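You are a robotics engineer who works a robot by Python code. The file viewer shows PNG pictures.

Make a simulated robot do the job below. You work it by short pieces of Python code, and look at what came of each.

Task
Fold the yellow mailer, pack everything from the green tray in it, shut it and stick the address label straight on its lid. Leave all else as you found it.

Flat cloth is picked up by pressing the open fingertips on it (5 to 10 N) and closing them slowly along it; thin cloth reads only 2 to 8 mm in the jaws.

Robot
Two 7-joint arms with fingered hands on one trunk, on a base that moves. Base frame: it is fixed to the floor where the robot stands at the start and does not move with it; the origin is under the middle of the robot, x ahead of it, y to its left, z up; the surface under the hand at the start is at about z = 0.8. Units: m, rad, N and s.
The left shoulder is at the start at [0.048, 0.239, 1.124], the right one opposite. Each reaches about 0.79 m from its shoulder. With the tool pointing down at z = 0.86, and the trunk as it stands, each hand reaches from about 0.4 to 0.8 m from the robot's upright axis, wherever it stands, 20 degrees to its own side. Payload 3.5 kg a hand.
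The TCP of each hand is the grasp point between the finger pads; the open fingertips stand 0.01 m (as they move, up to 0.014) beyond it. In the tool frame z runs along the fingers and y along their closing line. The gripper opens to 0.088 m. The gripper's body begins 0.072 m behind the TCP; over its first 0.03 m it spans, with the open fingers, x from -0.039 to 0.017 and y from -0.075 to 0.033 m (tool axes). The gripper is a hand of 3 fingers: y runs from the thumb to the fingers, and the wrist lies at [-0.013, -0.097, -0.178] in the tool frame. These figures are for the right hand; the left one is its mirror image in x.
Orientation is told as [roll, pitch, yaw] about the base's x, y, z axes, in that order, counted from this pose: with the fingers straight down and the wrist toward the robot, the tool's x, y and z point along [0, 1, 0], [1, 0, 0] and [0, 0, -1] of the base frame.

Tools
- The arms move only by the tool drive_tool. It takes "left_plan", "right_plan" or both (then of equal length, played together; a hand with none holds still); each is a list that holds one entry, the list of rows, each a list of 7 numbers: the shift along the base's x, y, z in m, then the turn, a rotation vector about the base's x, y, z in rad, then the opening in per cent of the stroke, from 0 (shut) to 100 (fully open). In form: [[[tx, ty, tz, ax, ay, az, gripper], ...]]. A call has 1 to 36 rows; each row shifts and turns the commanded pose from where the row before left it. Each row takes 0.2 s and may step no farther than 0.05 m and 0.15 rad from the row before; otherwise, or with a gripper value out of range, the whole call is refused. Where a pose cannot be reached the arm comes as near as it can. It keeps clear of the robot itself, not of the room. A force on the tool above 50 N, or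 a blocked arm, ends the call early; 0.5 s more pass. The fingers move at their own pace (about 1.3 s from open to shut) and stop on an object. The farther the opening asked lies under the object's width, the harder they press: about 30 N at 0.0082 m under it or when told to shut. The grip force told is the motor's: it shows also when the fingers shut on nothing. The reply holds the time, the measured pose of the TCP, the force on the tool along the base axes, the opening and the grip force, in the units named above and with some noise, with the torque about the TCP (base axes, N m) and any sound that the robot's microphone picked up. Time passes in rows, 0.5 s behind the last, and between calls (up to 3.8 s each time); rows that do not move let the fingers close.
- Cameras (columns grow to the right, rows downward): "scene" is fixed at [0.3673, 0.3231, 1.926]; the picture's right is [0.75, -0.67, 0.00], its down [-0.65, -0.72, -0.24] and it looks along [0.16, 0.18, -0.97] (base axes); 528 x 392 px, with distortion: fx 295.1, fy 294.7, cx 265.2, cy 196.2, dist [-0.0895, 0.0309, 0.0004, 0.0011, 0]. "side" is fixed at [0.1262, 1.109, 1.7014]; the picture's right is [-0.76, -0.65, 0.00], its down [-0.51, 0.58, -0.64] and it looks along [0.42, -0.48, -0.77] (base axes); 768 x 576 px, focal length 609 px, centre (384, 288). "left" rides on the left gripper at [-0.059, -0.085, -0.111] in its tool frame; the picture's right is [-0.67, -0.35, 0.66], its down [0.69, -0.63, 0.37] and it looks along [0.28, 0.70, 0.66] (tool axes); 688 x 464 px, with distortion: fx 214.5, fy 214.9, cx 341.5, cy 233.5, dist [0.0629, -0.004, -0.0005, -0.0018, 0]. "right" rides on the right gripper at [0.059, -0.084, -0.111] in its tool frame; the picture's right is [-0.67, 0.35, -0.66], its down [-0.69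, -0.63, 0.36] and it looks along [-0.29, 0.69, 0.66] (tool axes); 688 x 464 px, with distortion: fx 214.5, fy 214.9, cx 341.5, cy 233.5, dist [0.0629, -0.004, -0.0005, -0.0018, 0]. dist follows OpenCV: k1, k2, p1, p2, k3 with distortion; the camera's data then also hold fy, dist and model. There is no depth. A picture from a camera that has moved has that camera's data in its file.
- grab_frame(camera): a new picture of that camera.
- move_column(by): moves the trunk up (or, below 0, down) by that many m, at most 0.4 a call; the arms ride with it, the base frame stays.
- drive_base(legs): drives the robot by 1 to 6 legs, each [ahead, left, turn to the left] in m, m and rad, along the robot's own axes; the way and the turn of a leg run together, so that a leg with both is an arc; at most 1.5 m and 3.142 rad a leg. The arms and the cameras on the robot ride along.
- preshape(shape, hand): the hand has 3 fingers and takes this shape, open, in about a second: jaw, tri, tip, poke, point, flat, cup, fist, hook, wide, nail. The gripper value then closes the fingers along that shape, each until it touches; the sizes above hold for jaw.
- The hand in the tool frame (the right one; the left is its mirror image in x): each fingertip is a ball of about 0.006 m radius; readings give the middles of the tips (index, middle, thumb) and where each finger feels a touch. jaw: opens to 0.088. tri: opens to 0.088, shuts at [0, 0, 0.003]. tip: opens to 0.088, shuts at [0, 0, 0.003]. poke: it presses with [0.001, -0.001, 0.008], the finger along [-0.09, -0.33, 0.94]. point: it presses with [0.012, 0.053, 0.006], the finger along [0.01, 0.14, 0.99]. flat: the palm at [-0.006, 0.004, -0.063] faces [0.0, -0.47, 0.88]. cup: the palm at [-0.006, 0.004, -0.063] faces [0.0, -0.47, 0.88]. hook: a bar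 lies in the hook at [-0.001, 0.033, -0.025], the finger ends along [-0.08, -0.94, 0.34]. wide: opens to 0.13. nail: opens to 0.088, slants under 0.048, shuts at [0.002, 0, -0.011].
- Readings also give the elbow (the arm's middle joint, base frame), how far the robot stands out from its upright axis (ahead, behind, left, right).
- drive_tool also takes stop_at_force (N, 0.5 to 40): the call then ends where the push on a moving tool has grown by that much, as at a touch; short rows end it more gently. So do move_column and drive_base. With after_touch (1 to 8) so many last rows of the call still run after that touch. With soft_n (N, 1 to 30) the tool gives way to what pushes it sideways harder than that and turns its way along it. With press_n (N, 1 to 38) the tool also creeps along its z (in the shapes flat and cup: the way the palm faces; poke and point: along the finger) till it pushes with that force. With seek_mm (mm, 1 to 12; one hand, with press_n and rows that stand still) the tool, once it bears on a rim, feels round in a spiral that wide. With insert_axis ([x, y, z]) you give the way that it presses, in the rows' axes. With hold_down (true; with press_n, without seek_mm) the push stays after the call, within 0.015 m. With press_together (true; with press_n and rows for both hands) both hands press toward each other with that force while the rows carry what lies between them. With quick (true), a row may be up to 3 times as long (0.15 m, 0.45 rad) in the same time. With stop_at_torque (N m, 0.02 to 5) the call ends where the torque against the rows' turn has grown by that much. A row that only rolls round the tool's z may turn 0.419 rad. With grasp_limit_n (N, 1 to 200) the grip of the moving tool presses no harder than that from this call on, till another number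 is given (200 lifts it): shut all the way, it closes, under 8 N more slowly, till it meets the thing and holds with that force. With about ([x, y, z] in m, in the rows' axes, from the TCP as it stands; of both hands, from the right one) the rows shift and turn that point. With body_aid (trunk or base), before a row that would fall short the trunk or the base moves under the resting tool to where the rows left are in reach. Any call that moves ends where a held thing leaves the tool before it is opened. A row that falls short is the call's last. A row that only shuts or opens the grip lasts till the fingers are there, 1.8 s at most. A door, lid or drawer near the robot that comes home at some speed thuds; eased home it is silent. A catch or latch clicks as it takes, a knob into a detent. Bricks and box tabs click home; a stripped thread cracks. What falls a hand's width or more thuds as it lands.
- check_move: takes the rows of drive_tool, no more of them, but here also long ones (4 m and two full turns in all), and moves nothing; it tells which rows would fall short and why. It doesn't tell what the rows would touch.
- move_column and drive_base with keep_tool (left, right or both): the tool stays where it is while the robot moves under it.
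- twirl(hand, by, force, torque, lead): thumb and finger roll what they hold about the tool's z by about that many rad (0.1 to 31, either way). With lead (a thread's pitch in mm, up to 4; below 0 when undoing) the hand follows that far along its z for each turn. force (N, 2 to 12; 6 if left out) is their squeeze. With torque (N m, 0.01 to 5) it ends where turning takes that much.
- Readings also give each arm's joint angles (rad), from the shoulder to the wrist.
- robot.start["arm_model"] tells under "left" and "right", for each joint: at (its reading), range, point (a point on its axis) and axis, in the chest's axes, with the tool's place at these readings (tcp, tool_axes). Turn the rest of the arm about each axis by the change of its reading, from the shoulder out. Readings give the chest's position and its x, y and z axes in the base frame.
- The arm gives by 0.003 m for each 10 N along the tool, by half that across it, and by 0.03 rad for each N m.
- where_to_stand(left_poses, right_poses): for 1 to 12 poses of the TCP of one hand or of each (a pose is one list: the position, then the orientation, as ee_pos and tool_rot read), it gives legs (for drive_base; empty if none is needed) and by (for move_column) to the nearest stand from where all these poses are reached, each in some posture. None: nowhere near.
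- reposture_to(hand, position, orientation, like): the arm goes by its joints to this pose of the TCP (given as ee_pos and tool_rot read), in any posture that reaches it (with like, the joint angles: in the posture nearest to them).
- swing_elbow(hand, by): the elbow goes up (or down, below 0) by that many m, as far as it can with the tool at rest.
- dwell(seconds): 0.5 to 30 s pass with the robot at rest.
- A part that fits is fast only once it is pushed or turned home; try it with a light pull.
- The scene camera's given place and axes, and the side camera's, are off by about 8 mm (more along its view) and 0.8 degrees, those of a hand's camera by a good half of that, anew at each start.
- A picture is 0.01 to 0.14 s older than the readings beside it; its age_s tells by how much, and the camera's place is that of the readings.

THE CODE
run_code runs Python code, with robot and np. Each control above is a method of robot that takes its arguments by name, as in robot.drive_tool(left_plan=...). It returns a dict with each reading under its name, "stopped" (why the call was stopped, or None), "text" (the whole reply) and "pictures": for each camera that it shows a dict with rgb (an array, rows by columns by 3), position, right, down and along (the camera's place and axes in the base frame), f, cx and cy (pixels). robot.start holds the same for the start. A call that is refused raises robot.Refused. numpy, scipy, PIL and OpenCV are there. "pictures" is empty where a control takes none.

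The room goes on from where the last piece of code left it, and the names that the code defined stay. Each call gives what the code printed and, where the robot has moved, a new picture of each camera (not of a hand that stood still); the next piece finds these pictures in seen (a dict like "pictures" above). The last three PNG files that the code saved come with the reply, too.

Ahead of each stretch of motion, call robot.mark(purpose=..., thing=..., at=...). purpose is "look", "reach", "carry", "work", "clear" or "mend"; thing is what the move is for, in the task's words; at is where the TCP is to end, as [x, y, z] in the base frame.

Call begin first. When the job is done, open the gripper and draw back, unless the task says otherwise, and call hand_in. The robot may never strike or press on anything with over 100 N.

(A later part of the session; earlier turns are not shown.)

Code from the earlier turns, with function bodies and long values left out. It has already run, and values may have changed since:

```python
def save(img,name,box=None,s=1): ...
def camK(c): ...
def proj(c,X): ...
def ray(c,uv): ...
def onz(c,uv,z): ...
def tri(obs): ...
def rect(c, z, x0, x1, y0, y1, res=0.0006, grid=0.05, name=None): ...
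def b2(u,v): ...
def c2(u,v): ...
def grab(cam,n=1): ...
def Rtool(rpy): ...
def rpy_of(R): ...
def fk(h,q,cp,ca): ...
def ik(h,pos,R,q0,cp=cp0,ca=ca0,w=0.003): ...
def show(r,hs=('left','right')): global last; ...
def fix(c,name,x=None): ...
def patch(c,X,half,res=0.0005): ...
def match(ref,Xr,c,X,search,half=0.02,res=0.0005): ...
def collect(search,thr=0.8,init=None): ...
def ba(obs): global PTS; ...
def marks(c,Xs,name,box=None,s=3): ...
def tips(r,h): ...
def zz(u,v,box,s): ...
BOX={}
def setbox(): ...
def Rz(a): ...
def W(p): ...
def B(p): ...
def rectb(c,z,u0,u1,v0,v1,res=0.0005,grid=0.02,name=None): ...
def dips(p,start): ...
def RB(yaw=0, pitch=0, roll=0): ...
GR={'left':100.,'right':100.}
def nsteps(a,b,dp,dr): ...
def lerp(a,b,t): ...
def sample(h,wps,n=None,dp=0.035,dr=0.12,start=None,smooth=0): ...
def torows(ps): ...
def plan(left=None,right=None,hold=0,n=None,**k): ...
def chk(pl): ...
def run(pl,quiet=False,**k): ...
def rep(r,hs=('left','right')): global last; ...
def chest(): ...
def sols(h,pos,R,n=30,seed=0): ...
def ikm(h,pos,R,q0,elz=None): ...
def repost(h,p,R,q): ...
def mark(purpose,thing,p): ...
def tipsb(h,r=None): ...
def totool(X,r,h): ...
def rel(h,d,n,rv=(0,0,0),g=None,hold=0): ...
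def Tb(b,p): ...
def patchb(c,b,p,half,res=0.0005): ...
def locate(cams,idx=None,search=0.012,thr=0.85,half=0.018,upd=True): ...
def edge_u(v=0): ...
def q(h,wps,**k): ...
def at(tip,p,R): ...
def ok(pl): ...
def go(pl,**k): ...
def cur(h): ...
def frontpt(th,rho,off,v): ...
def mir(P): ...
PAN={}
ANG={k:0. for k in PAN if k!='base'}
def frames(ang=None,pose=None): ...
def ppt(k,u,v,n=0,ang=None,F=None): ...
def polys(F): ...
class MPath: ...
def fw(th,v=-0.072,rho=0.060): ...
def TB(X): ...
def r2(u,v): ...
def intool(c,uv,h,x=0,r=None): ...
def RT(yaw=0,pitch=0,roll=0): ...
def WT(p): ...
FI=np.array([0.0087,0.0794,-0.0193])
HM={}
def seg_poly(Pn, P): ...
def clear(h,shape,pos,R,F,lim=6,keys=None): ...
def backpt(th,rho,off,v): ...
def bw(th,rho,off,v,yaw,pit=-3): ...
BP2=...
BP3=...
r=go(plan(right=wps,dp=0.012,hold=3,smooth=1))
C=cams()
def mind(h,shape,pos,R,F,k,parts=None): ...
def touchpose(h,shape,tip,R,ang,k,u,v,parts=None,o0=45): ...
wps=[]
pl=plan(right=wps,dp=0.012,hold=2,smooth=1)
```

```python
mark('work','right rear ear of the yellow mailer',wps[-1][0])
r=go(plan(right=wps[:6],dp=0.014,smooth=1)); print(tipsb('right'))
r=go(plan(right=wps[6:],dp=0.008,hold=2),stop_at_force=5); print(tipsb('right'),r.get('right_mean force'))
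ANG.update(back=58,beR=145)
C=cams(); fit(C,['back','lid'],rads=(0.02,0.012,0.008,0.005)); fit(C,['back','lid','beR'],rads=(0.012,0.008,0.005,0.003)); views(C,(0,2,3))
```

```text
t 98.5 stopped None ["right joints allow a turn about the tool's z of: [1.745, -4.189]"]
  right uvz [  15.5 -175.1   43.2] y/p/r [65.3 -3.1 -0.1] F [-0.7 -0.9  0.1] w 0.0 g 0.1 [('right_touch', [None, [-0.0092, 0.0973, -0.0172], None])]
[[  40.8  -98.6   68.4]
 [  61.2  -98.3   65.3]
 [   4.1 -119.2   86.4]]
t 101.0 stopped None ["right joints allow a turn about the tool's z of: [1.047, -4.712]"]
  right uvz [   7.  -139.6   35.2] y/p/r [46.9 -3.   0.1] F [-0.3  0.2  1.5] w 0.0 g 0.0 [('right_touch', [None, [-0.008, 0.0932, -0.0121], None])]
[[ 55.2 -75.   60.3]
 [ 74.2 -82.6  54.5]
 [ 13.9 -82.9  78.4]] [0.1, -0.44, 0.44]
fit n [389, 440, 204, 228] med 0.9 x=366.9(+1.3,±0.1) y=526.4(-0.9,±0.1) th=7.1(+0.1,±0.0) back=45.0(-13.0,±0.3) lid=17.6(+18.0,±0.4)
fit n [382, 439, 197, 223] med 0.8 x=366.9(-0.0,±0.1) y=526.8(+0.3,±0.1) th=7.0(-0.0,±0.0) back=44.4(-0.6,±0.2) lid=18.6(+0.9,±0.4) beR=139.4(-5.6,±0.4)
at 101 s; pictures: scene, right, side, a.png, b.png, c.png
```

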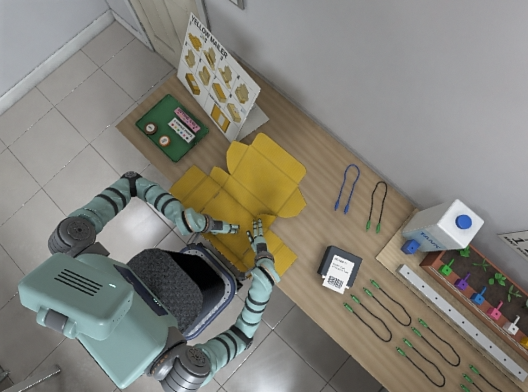

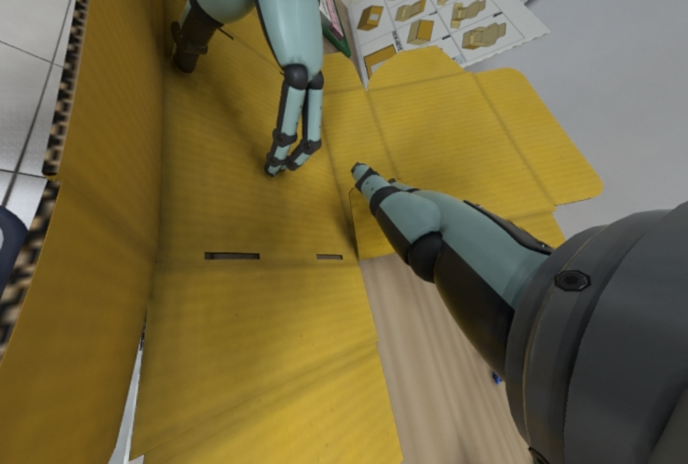

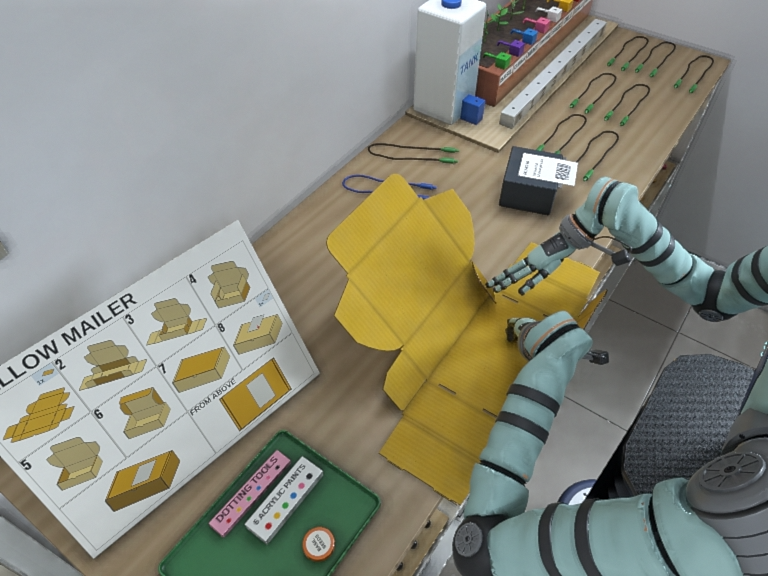

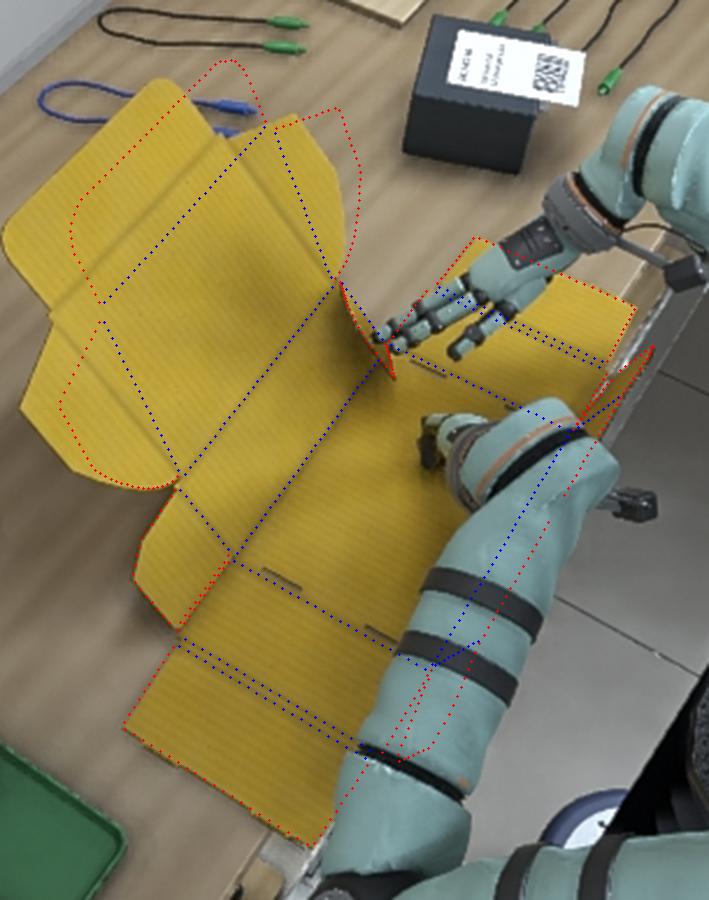

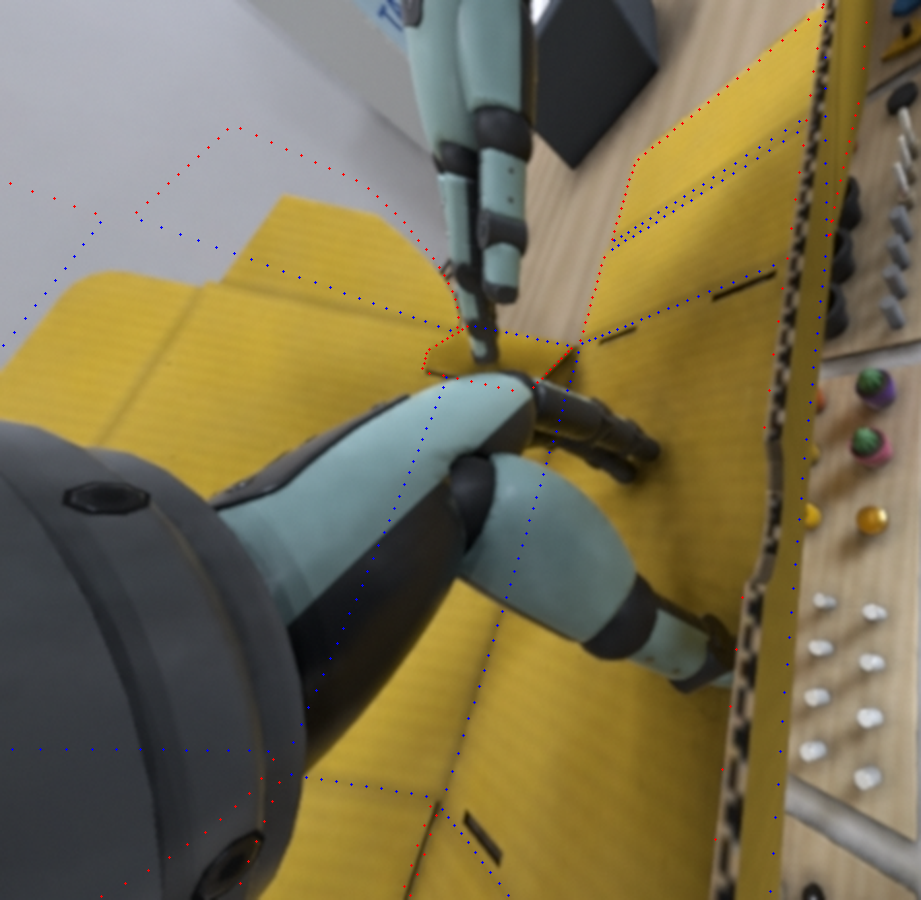

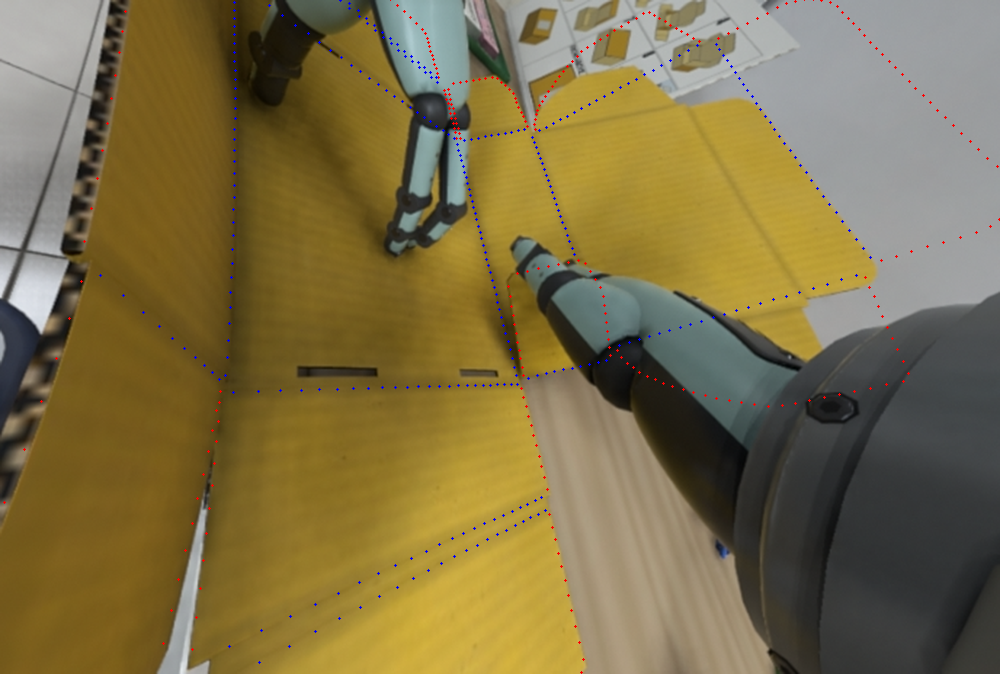

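```python
ANG.update(lid=0); fit(C,['back','lid','beR'],rads=(0.012,0.008,0.005,0.003))
w2=[]
for ph,yaw,d,rr in [(125,58,64,38),(100,72,66,38),(75,84,66,38),(55,92,66,40)]:
    a=dict(ANG); a.update(back=50,beR=ph); R=RB(yaw,-3)
    pos,o,F=touchpose('right','flat',FI,R,a,'beR',78.5+rr,-120-d,('idx1','idx2','mid1','mid2'),o0=30); w2.append((pos,R))
Rj=RB(98,0); w2.append((W([0.045,-0.25,0.09]),Rj))
mark('clear','right rear ear of the yellow mailer',w2[-1][0])
r=go(plan(right=w2,dp=0.022,smooth=1)); print(tipsb('right'))
r=robot.preshape(shape='jaw',hand='right'); GR['right']=100; rep(r,['right']); print(tipsb('right'))
ANG.update(back=50,beR=70)
C=cams(); fit(C,['back','lid'],rads=(0.02,0.012,0.008,0.005)); fit(C,['back','lid','beR'],rads=(0.02,0.012,0.008,0.005,0.003)); views(C,(0,2,3))
```

```text
fit n [534, 553, 250, 301] med 0.7 x=366.7(-0.2,±0.1) y=527.3(+0.6,±0.1) th=7.1(+0.1,±0.0) back=45.0(+0.5,±0.2) lid=-1.6(-1.6,±0.2) beR=139.2(-0.1,±0.4)
t 103.5 stopped None ["right joints allow a turn about the tool's z of: [3.142, -0.873]"]
  right uvz [  46.4 -249.7   90.6] y/p/r [97.9  0.1 -0.3] F [ 0.1 -0.1  0.7] w 0.0 g 0.1 
[[  26.1 -170.4  111.4]
 [  43.2 -160.2  106.8]
 [   6.1 -206.5  131. ]]
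t 104.4 stopped None 
  right uvz [  46.5 -249.6   90.4] y/p/r [97.9  0.1 -0.2] F [ 0.2  0.3 -0.4] w 0.0841 g 0.0 
[[  34.  -200.2   88.3]
 [  48.7 -196.8   87.5]
 [  44.6 -293.7   87.5]]
fit n [555, 603, 298, 416] med 0.85 x=365.9(-0.8,±0.1) y=527.8(+0.4,±0.1) th=6.9(-0.2,±0.0) back=42.7(-7.3,±0.2) lid=-0.1(+1.5,±0.3)
fit n [554, 607, 291, 404] med 0.76 x=366.0(+0.1,±0.1) y=527.6(-0.2,±0.1) th=6.9(+0.0,±0.0) back=42.9(+0.1,±0.2) lid=-0.3(-0.2,±0.3) beR=72.4(+2.4,±0.4)
at 104 s; pictures: scene, right, side, a.png, b.png, c.png
```

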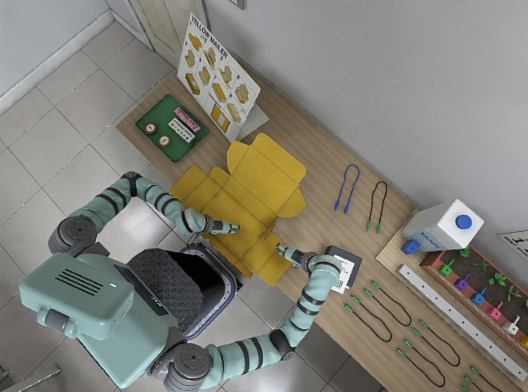

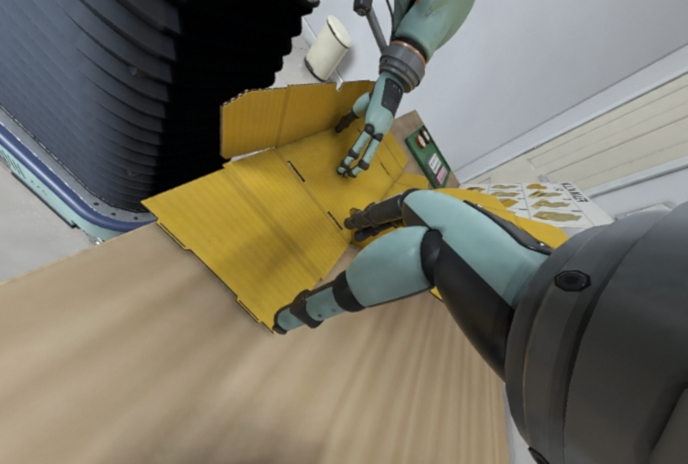

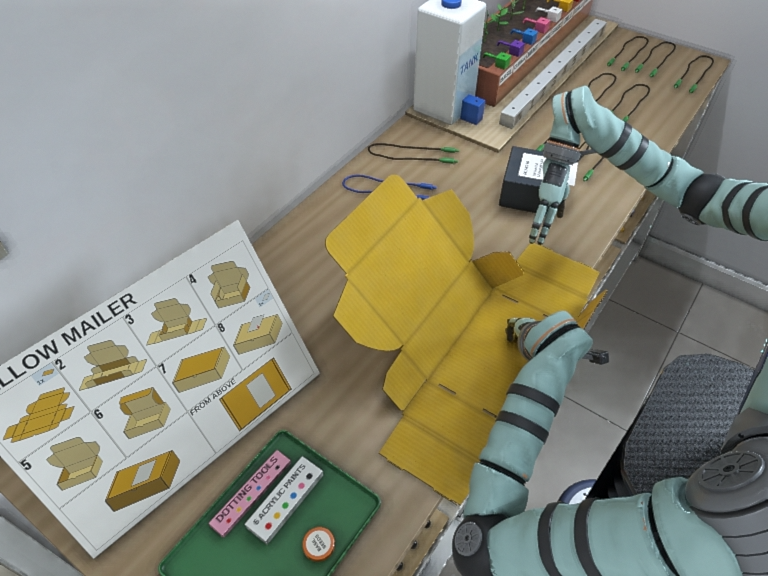

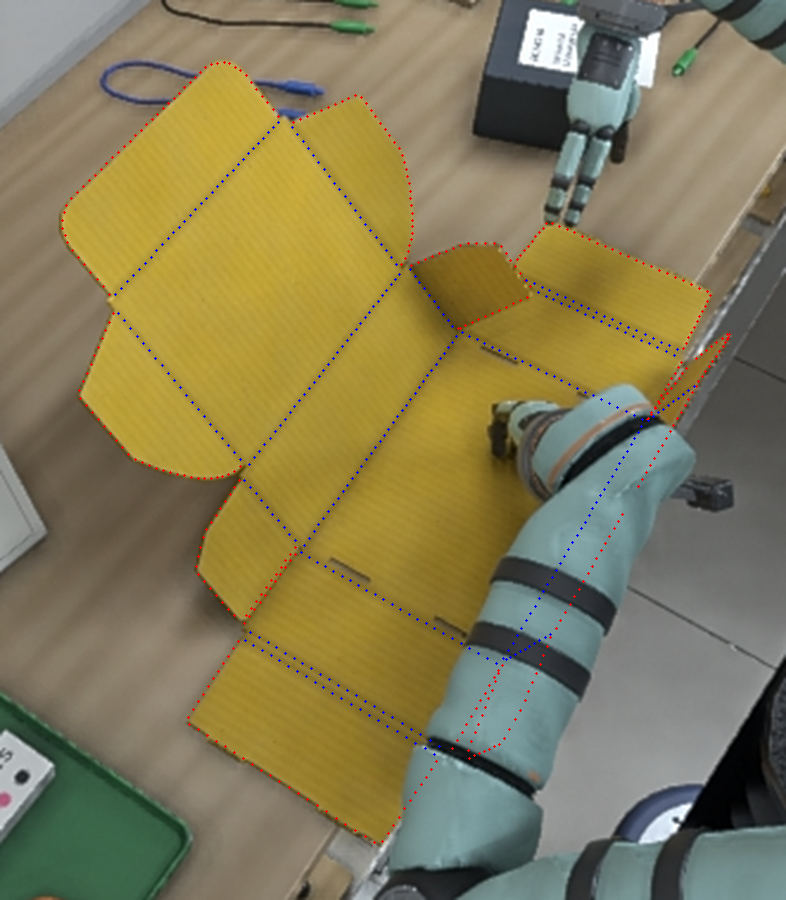

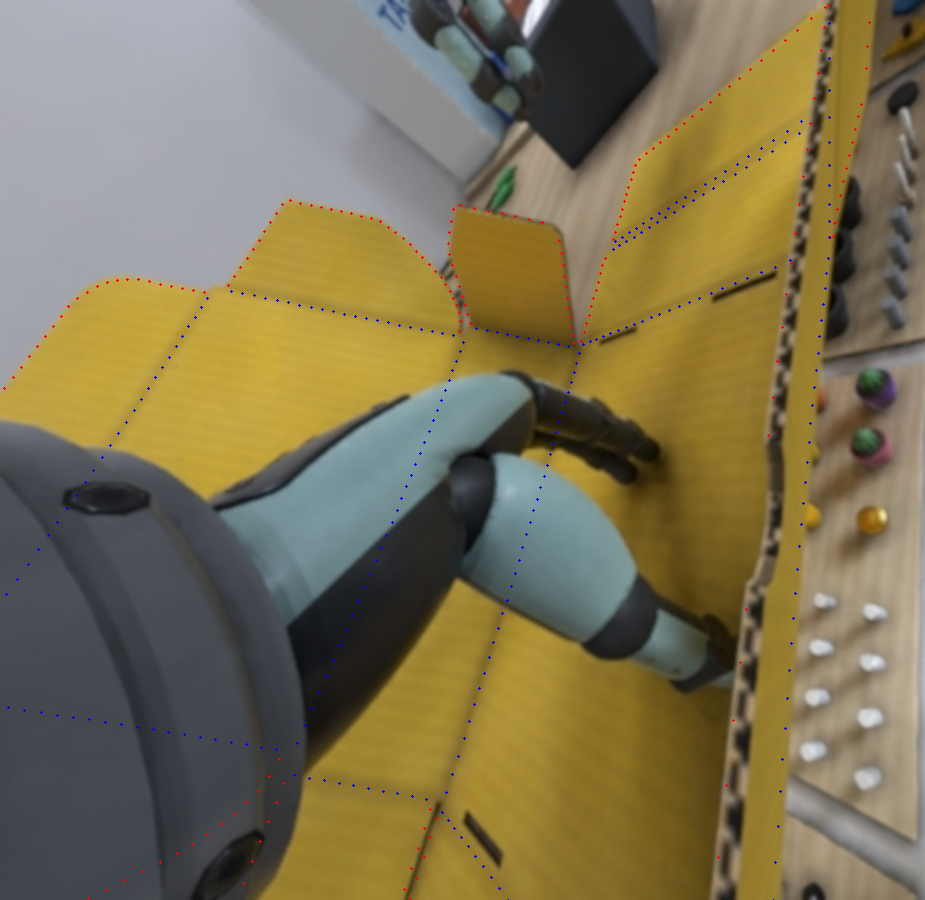

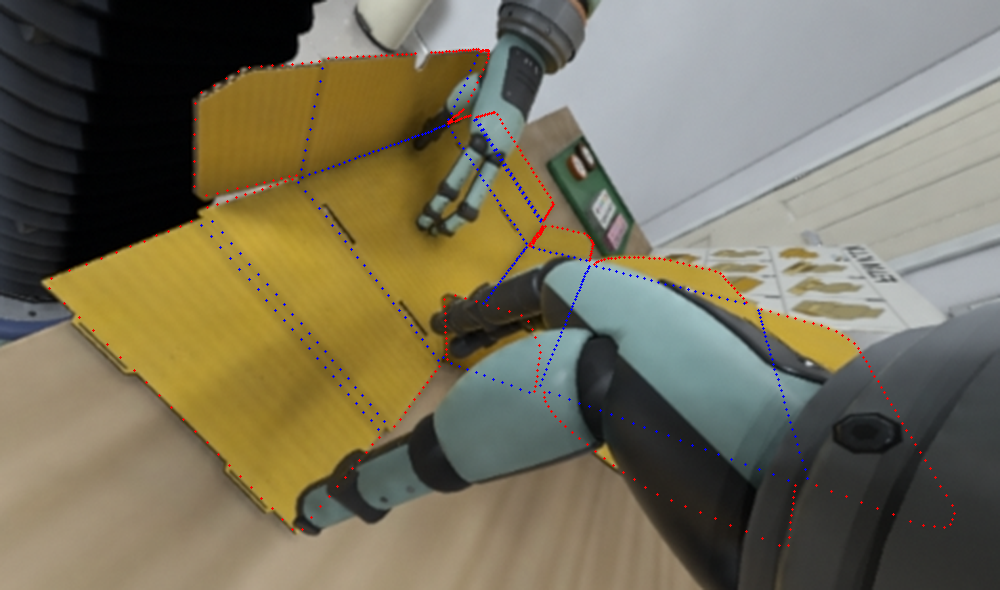

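```python
HM['jaw']=lambda w:{'idx1':((10,24,-68),(7,22+0.35*w/2+4,-32),7.5),'idx2':((7,22+0.35*w/2+4,-32),(5,w/2+6,3),6.5),'mid1':((-9,30,-73),(-9,26+0.35*w/2+4,-34),7.5),'mid2':((-9,26+0.35*w/2+4,-34),(-9,w/2+6,3),6.5),
 'thenar':((0,-31,-82),(-1,-30-w/12,-45),13),'th':((-1,-30-w/12,-45),(0,-w/2-6,2),7.5),'palm':((8,20,-76),(2,-30,-115),13),'palm2':((-9,25,-78),(-12,-28,-117),13),'flange':((-13,-58,-130),(-13,-97,-178),42),'cam':((60,-86,-114),(62,-91,-131),18)}
def Rfrom(y,zhint=(0,0,-1)):
    y=np.array(y,float);y/=np.linalg.norm(y); z=np.array(zhint,float); z=z-y*(z@y); z/=np.linalg.norm(z); return Rz(BOX['th'])@np.c_[np.cross(y,z),y,z]
F=frames(); pe=ppt('beR',78.5+24,-180,F=F); ne=F['beR'][0][:,2]; print(pe,ne)
Rp=RB(101,-10)
print(clear('right',HM['jaw'](40),W(pe),Rp,F,8))
mark('reach','right rear ear of the yellow mailer',W(pe))
pl=plan(right=[(W([0.05,-0.205,0.125]),Rp,70),(W(pe+[0,-0.008,0.058]),Rp,48),(W(pe+[0,0,0.02]),Rp,42),(W(pe),Rp,38)],dp=0.022,smooth=1)
r=go(pl); print(tipsb('right'))
r=go(rel('right',(0,0,0),1,g=0,hold=1),grasp_limit_n=8); print(tipsb('right'))
C=cams(); fit(C,['back','lid','beR']); views(C,(0,3))
```

```text
[ 0.0572 -0.1382  0.0599] [-0.2062  0.9529  0.2222]
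[]
t 106.7 stopped None ["right joints allow a turn about the tool's z of: [2.443, -1.222]"]
  right uvz [  56.  -138.8   59.5] y/p/r [101.  -10.    0.3] F [0.2 0.7 0. ] w 0.0316 g 0.0 
[[  47.4 -117.8   60.3]
 [  60.7 -115.2   59.6]
 [  60.6 -160.7   53.2]]
t 108.6 stopped None ["right joints allow a turn about the tool's z of: [2.443, -1.222]"]
  right uvz [  56.1 -138.4   59.1] y/p/r [101.  -10.    0.3] F [ 0.4 -0.1  0.7] w 0.0 g 8.2 [('right_touch', [[0.0038, 0.0037, 0.0026], [-0.0089, 0.003, 0.0026], [-0.0001, -0.0001, 0.0021]])]
[[  50.6 -132.9   56.5]
 [  63.  -129.2   57.7]
 [  57.6 -142.8   55. ]]
fit n [533, 585, 272, 299] med 0.72 x=365.8(-0.2,±0.1) y=527.8(+0.2,±0.1) th=6.9(-0.0,±0.0) back=41.9(-0.9,±0.2) lid=0.6(+1.0,±0.2) beR=71.9(-0.5,±0.4)
at 109 s; pictures: scene, right, side, a.png, b.png
```

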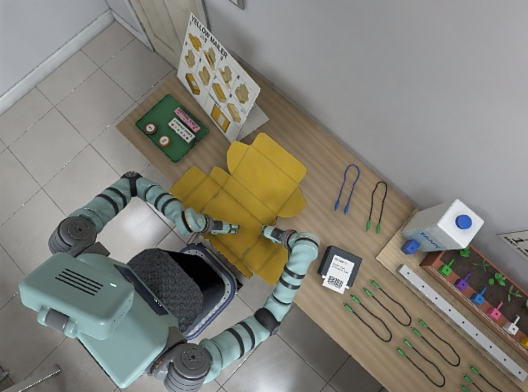

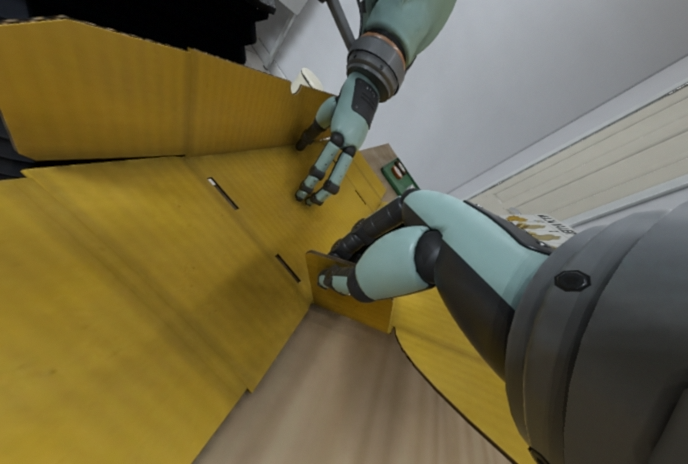

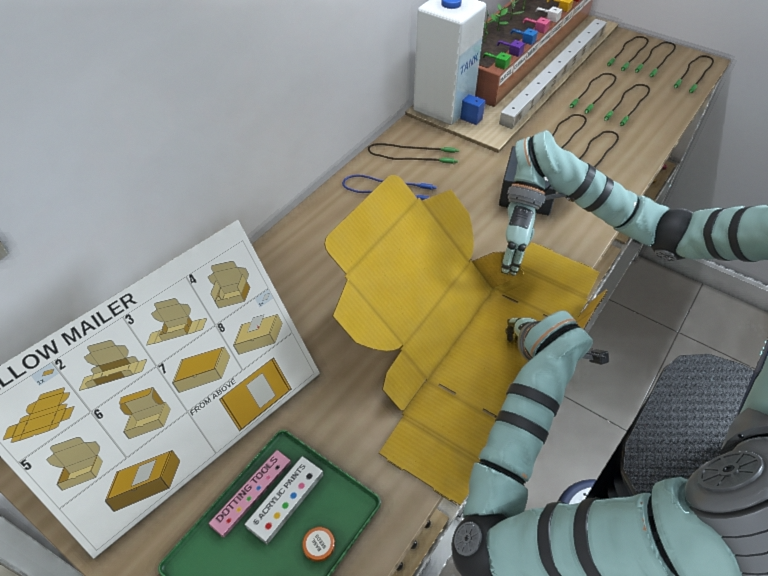

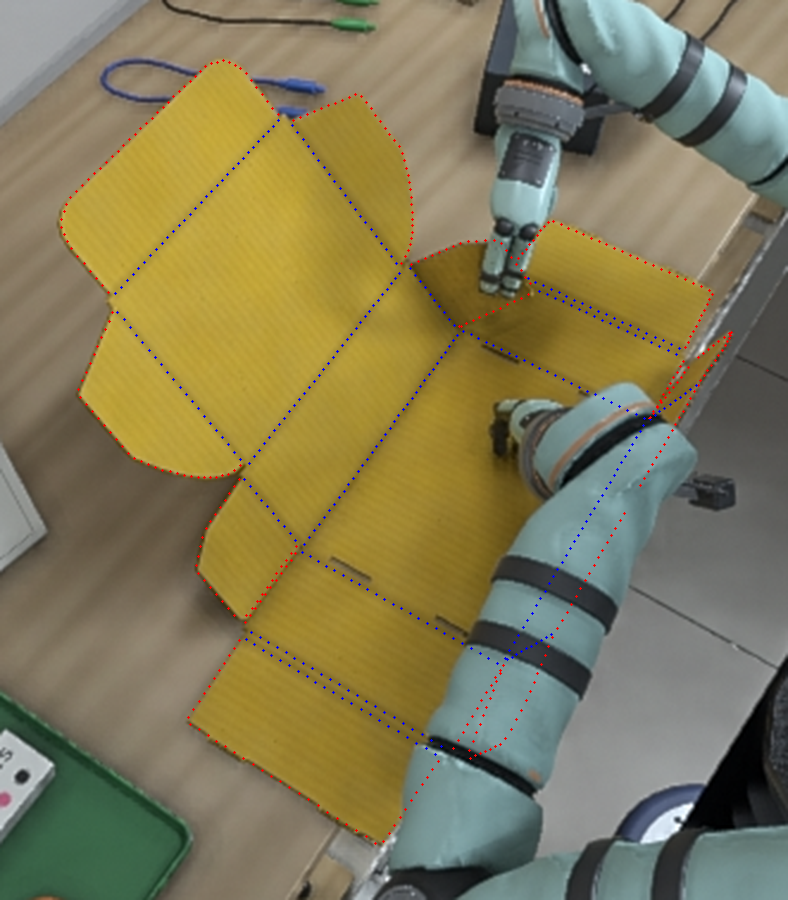

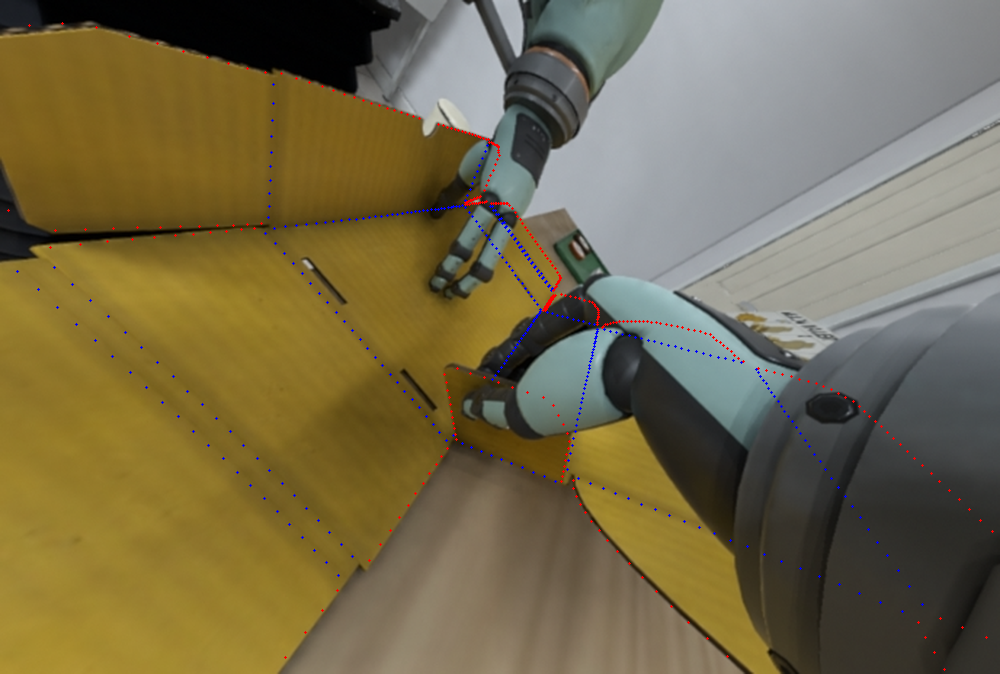

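```python
PZ=np.array([0,0,0.0025])
F=frames(); p,R,_=cur('right'); pe=(B(p+R@PZ)-F['beR'][1])@F['beR'][0]; print(pe*1000)
wps=[]
for t in np.linspace(0.1,1,10):
    a=dict(ANG); a.update(back=ANG['back']+(90-ANG['back'])*t,beR=72+58*t); F=frames(a); n=F['beR'][0][:,2]
    R=Rfrom(n*[1,1,0.7]); wps.append((at(PZ,F['beR'][0]@pe+F['beR'][1],R),R,0))
print(B(wps[-1][0]),clear('right',HM['jaw'](2),wps[-1][0],wps[-1][1],F,8))
mark('work','right rear ear and back wall of the yellow mailer',wps[-1][0])
r=go(plan(right=wps,dp=0.008,dr=0.09,hold=2)); print(tipsb('right'),r.get('right_mean force'))
ANG.update(back=90,beR=130)
C=cams(); fit(C,['back','lid','beR'],rads=(0.015,0.008,0.005,0.003)); views(C,(0,2,3))
```

```text
[  98.6291 -178.6611    0.0254]
[ 0.0336 -0.0823  0.0243] ['idx2-beR -1+', 'mid2-beR -1+', 'th-beR -2-', 'palm2-lid 7+']
t 111.6 stopped None ["right joints allow a turn about the tool's z of: [1.047, -4.538]"]
  right uvz [ 34.3 -81.8  26.5] y/p/r [50.  -0.1 -0.4] F [ 0.9 -1.   3. ] w 0.0 g 7.6 [('right_touch', [[0.0035, 0.0015, 0.004], [-0.0089, 0.0017, 0.0032], [0.0, -0.0008, 0.0029]])]
[[ 35.5 -74.6  22.6]
 [ 44.5 -82.6  23.1]
 [ 31.5 -86.2  23.3]] [0.65, -0.89, 2.76]
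fit n [499, 536, 206, 159] med 0.75 x=365.6(-0.2,±0.1) y=526.9(-0.8,±0.1) th=6.9(-0.0,±0.0) back=88.9(-1.1,±0.2) lid=-0.9(-1.5,±0.2) beR=129.8(-0.2,±0.3)
at 112 s; pictures: scene, right, side, a.png, b.png, c.png
```

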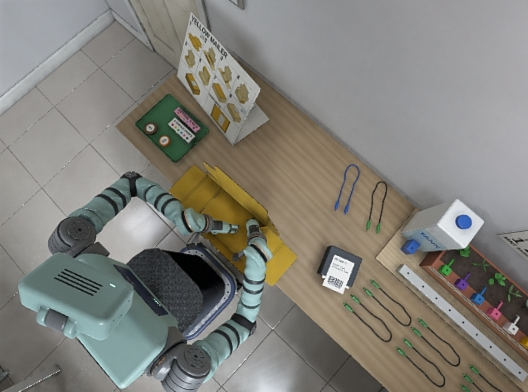

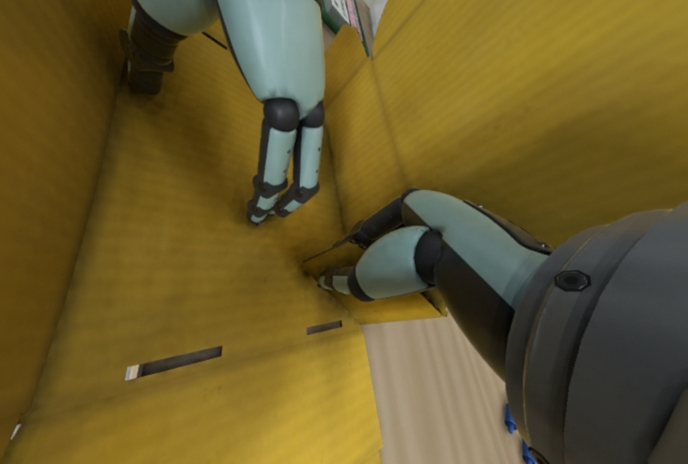

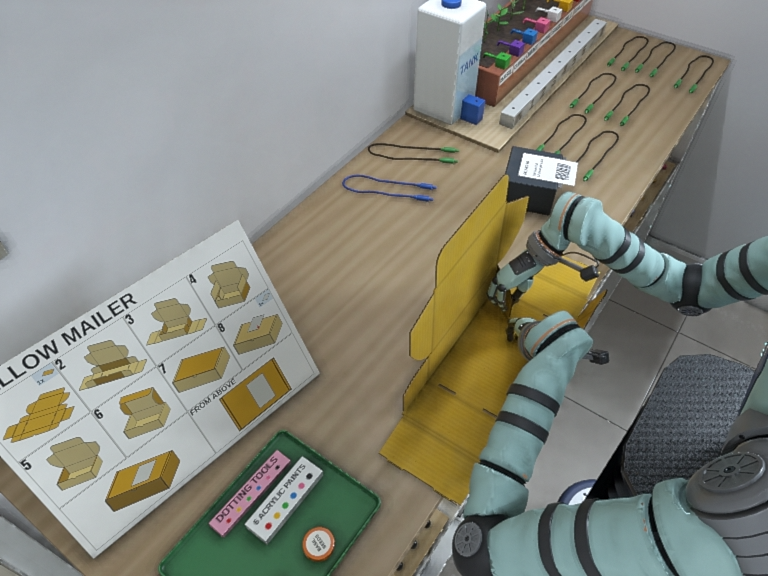

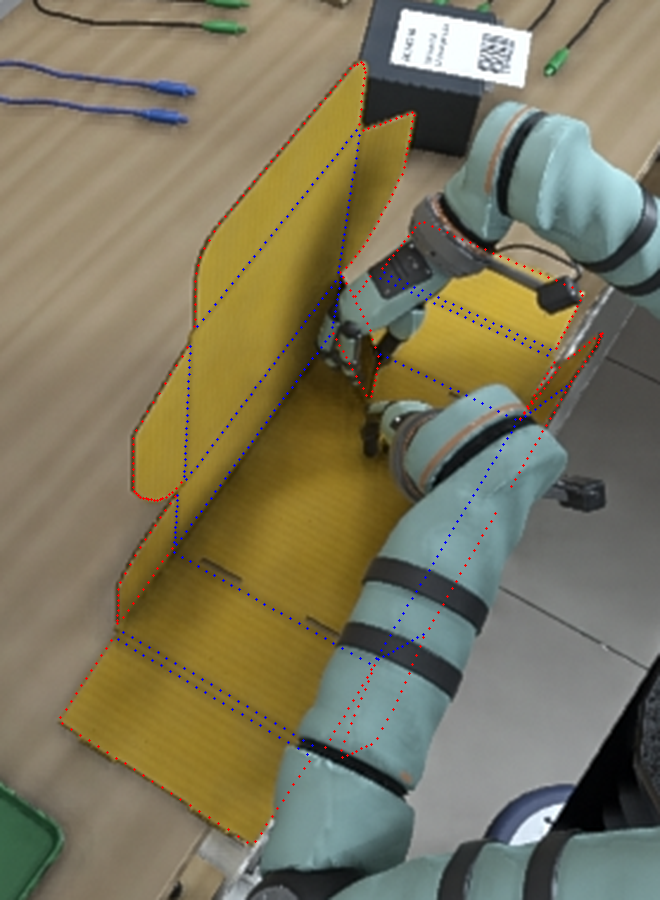

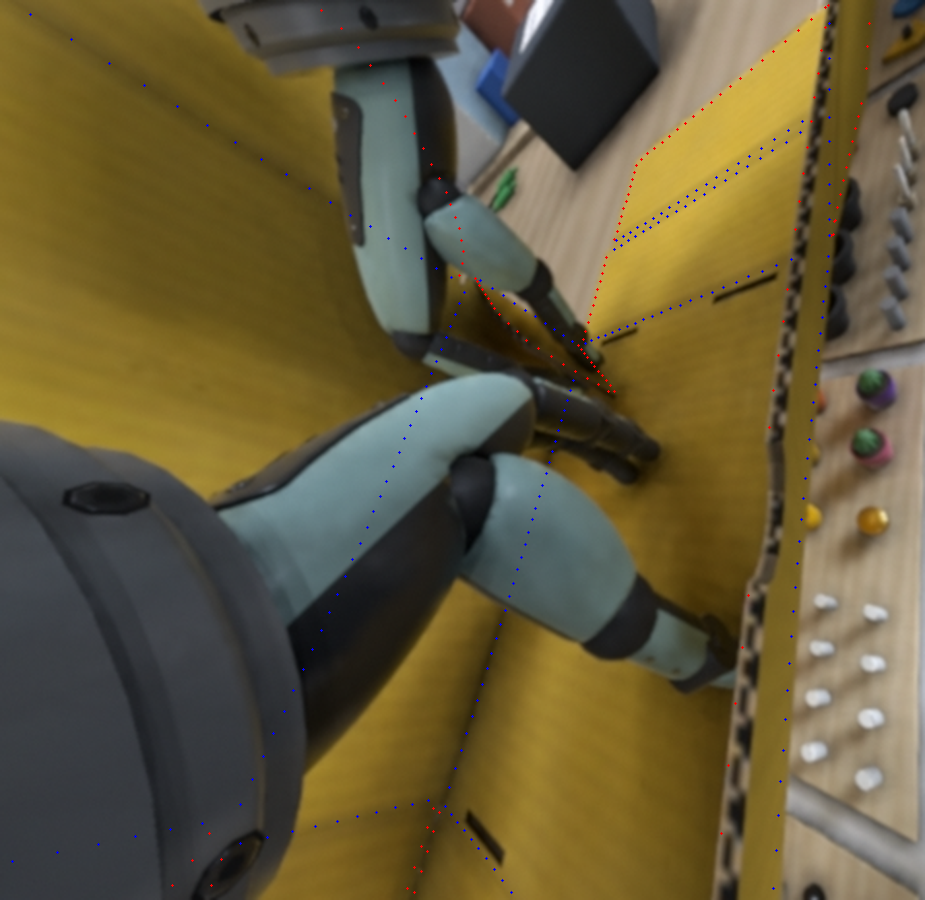

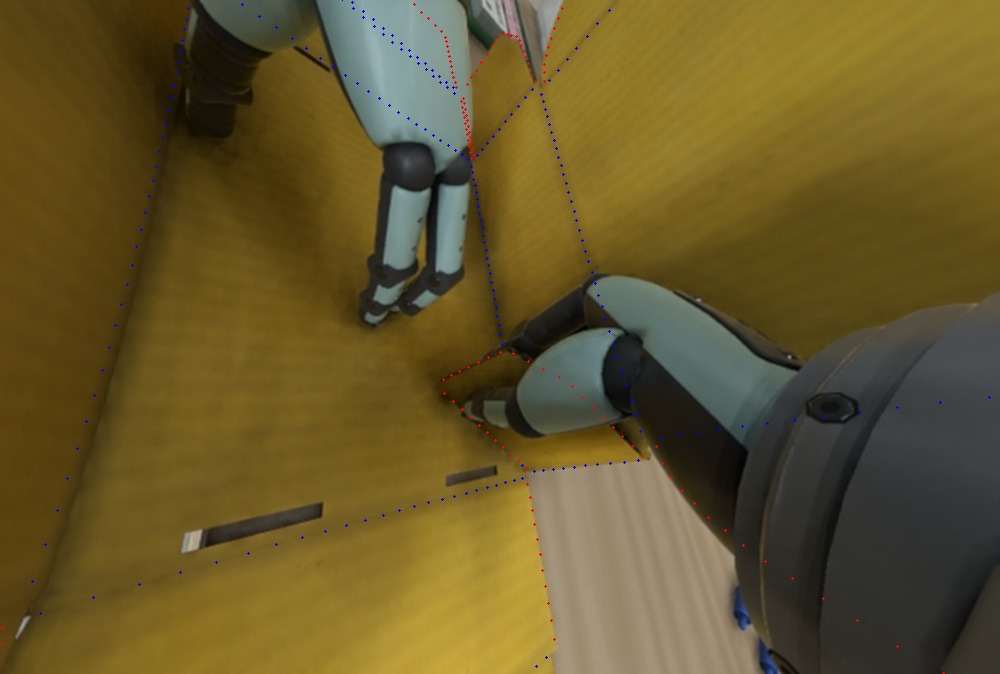

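```python
mark('work','pin the yellow mailer by its right rear ear',last['right_ee_pos'])
r=go(rel('right',(0,0,0),1,g=0,hold=1),grasp_limit_n=35)
r=go(rel('right',(0,0,0),5),press_n=16,hold_down=True); print(tipsb('right'))
C=cams(); fit(C,['back','lid','beR','front','feL','feR','beL'],rads=(0.005,0.003))
HM['w60']={'idx1':((9,24,-68),(6.5,39,-31),7.5),'idx2':((6.5,39,-31),(5.3,44.7,2.9),6.5),'mid1':((-9,30,-73),(-9,50,-37),7.5),'mid2':((-9,50,-37),(-8.8,44.6,3),6.5),
 'thenar':((0,-31,-82),(-1,-36,-45),13),'th':((-1,-36,-45),(0,-45.3,2.5),7.5),'palm':((8,20,-76),(2,-30,-115),13),'palm2':((-9,25,-78),(-12,-28,-117),13),'flange':((-13,-58,-130),(-13,-97,-178),42),'cam':((60,-86,-114),(62,-91,-131),18)}
LI=np.array([-0.0053,0.0447,0.0029]); FING=('idx1','idx2','mid1','mid2')
wps=[(W([-0.035,0.01,0.06]),RB(-48,0)),(W([-0.02,0.07,0.10]),RB(-60,0)),(W([0.02,0.22,0.09]),RB(-85,-3)),(W([0.085,0.268,0.045]),RB(-92,-5)),(W([0.102,0.235,0.035]),RB(-92,-5))]
for w in wps: print(clear('left','w60',w[0],w[1],frames(),8))
wb=[]
for ph,yaw,d in [(0,-92,62),(25,-92,64),(50,-90,66),(75,-86,66),(100,-75,66),(120,-62,66),(140,-48,66),(155,-38,66),(167,-32,66)]:
    a=dict(ANG); a.update(beL=ph); R=RB(yaw,-5)
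    pos,o,F=touchpose('left','w60',LI,R,a,'beL',78.5+30,120+d,FING,o0=30)
    wb.append((pos,R)); print(ph,o,(B(pos+R@LI)*1000).round(0),clear('left','w60',pos,R,F,5))
print(ok(plan(left=wps+wb)))
```

```text
t 112.5 stopped None ["right joints allow a turn about the tool's z of: [1.047, -4.538]"]
  right uvz [ 34.9 -81.5  26.2] y/p/r [50.  -0.1 -0.4] F [ 0.1 -0.8  2.1] w 0.0 g 29.8 [('right_touch', [[0.0051, 0.0017, 0.0035], [-0.0079, 0.0022, 0.0038], [-0.0009, -0.001, 0.0028]])]
t 114.0 stopped None ["right joints allow a turn about the tool's z of: [1.047, -4.538]"]
  right uvz [ 31.8 -81.   22.1] y/p/r [50.3 -0.3 -0.5] F [-2.8 -2.9 17.1] w 0.0 g 30.1 [('right_touch', [[0.0051, 0.0016, 0.0036], [-0.0094, 0.0013, 0.0031], [0.0004, -0.0008, 0.002]])]
[[ 31.4 -74.3  18.4]
 [ 42.5 -83.9  19.2]
 [ 29.8 -84.   19.5]]
fit n [385, 482, 199, 151] med 0.84 x=365.6(+0.0,±0.1) y=526.7(-0.3,±0.1) th=7.0(+0.1,±0.0) back=92.7(+3.9,±0.2) lid=-3.9(-3.0,±0.3) beR=130.4(+0.6,±0.3) front=69.7(-0.3,±0.2) feL=362.3(+370.5,±1.2) feR=-5.8(-0.8,±0.3) beL=0.3(-0.6,±0.3)
[]
[]
[]
[]
[]
0 7.5 [ 85. 182.  32.] ['idx1-beL 1-', 'idx2-beL -0-']
25 7.5 [ 57. 181.  31.] ['idx1-beL 4-', 'idx2-beL -0-']
50 7.5 [ 31. 168.  29.] ['idx2-beL -0-']
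75 7.5 [ 15. 144.  29.] ['idx2-beL -0-', 'mid1-beL 2-', 'mid2-beL 3-']
100 9.0 [ 11. 117.  28.] ['idx2-beL 1-', 'mid1-beL -0-', 'mid2-beL 1-']
120 11.5 [14. 97. 29.] ['idx2-beL 4-', 'mid1-beL -0-', 'mid2-beL 1-']
140 13.5 [24. 78. 29.] ['mid1-beL -0-', 'mid2-beL 1-']
155 15.0 [36. 67. 30.] ['mid1-beL -0-', 'mid2-beL 1-']
167 16.5 [46. 59. 30.] ['mid1-beL -0-', 'mid2-beL 1-']
True
at 114 s; pictures: scene, right, side
```

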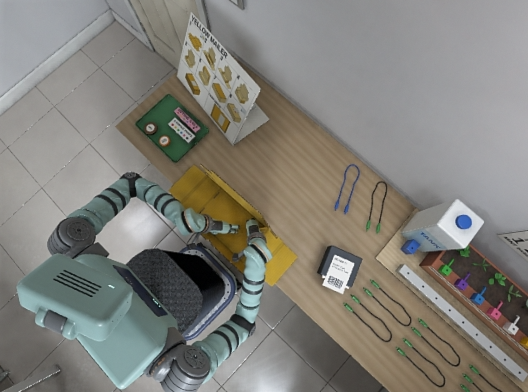

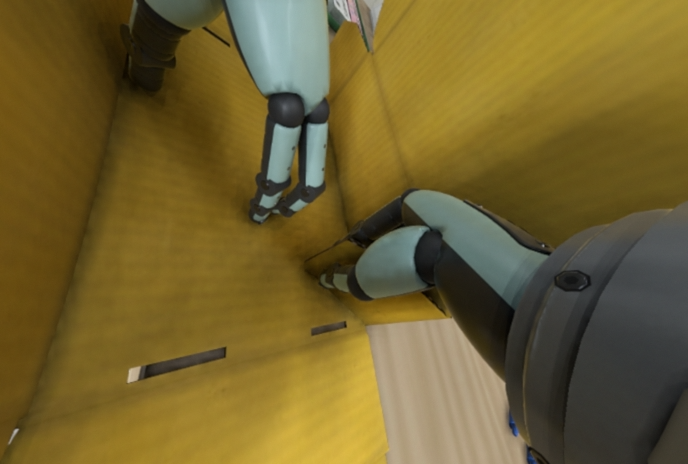

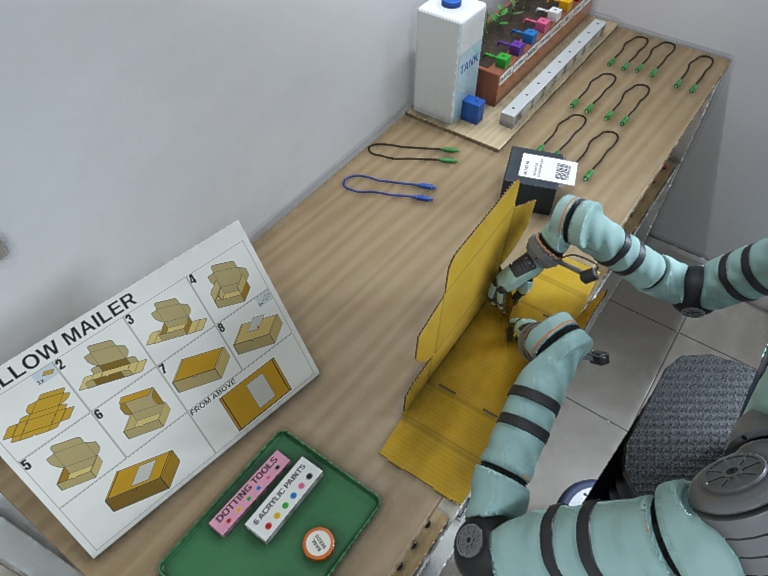

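```python
ANG['feL']=-8
mark('reach','left rear ear of the yellow mailer',wb[0][0])
r=go(plan(left=wps,dp=0.035,smooth=1)); rep(r,['right'])
mark('work','left rear ear of the yellow mailer',wb[-1][0])
r=go(plan(left=wb[:2]+[lerp((*wb[1],60),(*wb[2],60),0.7)[:2]],dp=0.014)); rep(r,['right'])
pl=plan(left=wb[2:7],dp=0.014,smooth=1); n=len(pl['left'])
pl['right']=rel('right',(0.0008,0,0.0065),1,hold=n-1)['right']
pl['left']=[[0.]*6+[GR['left']]]+pl['left']; pl['right']+= [pl['right'][-1]]
r=go(pl)
r=go(plan(left=wb[7:],dp=0.008,hold=2),stop_at_force=4); print(tipsb('left'),r.get('left_mean force')); rep(r,['right'])
ANG.update(back=90,beL=160)
C=cams(); fit(C,['back','lid','beR','beL'],rads=(0.012,0.008,0.005,0.003)); views(C,(0,2,3))
```

```text
t 117.5 stopped None ["left joints allow a turn about the tool's z of: [3.491, -2.618]"]
  left uvz [102.9 234.4  32.3] y/p/r [-92.2  -4.2  -0.2] F [ 0.   0.1 -0.1] w 0.0753 g 0.1 
t 117.5 stopped None ["left joints allow a turn about the tool's z of: [3.491, -2.618]"]
  right uvz [ 35.2 -80.   21.9] y/p/r [50.  -0.1 -0.3] F [-0.3 -1.2 16.5] w 0.0 g 30.0 [('right_touch', [[0.0057, 0.0012, 0.0031], [-0.008, 0.0022, 0.0029], [0.0003, -0.001, 0.0025]])]
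t 118.9 stopped None ["left joints allow a turn about the tool's z of: [3.665, -2.269]"]
  left uvz [ 43.1 216.8  28.4] y/p/r [-90.5  -5.3  -0.1] F [0.9 1.5 0. ] w 0.0753 g 0.0 [('left_touch', [[-0.0091, 0.0506, 0.001], None, None])]
t 118.9 stopped None ["left joints allow a turn about the tool's z of: [3.665, -2.269]"]
  right uvz [ 35.1 -79.6  21.9] y/p/r [50.1 -0.2 -0.3] F [-1.2 -2.  15.2] w 0.0 g 30.4 [('right_touch', [[0.0055, 0.0017, 0.0027], [-0.0075, 0.0017, 0.0026], [0.0001, -0.0012, 0.0026]])]
t 121.4 stopped None ["left joints allow a turn about the tool's z of: [4.712, -1.571]", "right joints allow a turn about the tool's z of: [1.047, -4.538]"]
  left uvz [ -1.1 113.8  28.4] y/p/r [-48.1  -4.5  -0.2] F [-1.  -0.1  0.2] w 0.076 g 0.1 [('left_touch', [None, [0.0108, 0.0591, -0.0096], None])]
  right uvz [ 34.7 -80.4  22.8] y/p/r [49.9 -0.1 -0.4] F [ 0.8 -2.2  2.8] w 0.0 g 31.0 [('right_touch', [[0.0044, 0.0012, 0.0027], [-0.0084, 0.002, 0.0026], [0.0, -0.0006, 0.003]])]
t 123.8 stopped None ["left joints allow a turn about the tool's z of: [5.061, -1.222]"]
  left uvz [10.1 87.2 28. ] y/p/r [-32.   -5.    0.5] F [0.  0.3 0.3] w 0.0753 g 0.1 [('left_touch', [None, [0.0123, 0.0571, -0.0095], None])]
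[[ 45.7  60.   28.5]
 [ 53.   70.5  29.2]
 [-27.6 110.6  21.9]] [-0.5, 0.09, -0.13]
t 123.8 stopped None ["left joints allow a turn about the tool's z of: [5.061, -1.222]"]
  right uvz [ 34.6 -80.4  22.8] y/p/r [49.9 -0.1 -0.4] F [ 0.7 -0.4  3.6] w 0.0 g 30.4 [('right_touch', [[0.0049, 0.0024, 0.0034], [-0.0081, 0.0019, 0.0025], [-0.0003, -0.0014, 0.0028]])]
fit n [523, 567, 138, 191] med 0.81 x=366.2(+0.6,±0.1) y=524.5(-2.1,±0.1) th=7.5(+0.5,±0.0) back=93.0(+3.0,±0.1) lid=-1.3(+2.6,±0.2) beR=131.6(+1.2,±0.3) beL=168.6(+8.6,±0.3)
at 124 s; pictures: scene, left, side, a.png, b.png, c.png
```

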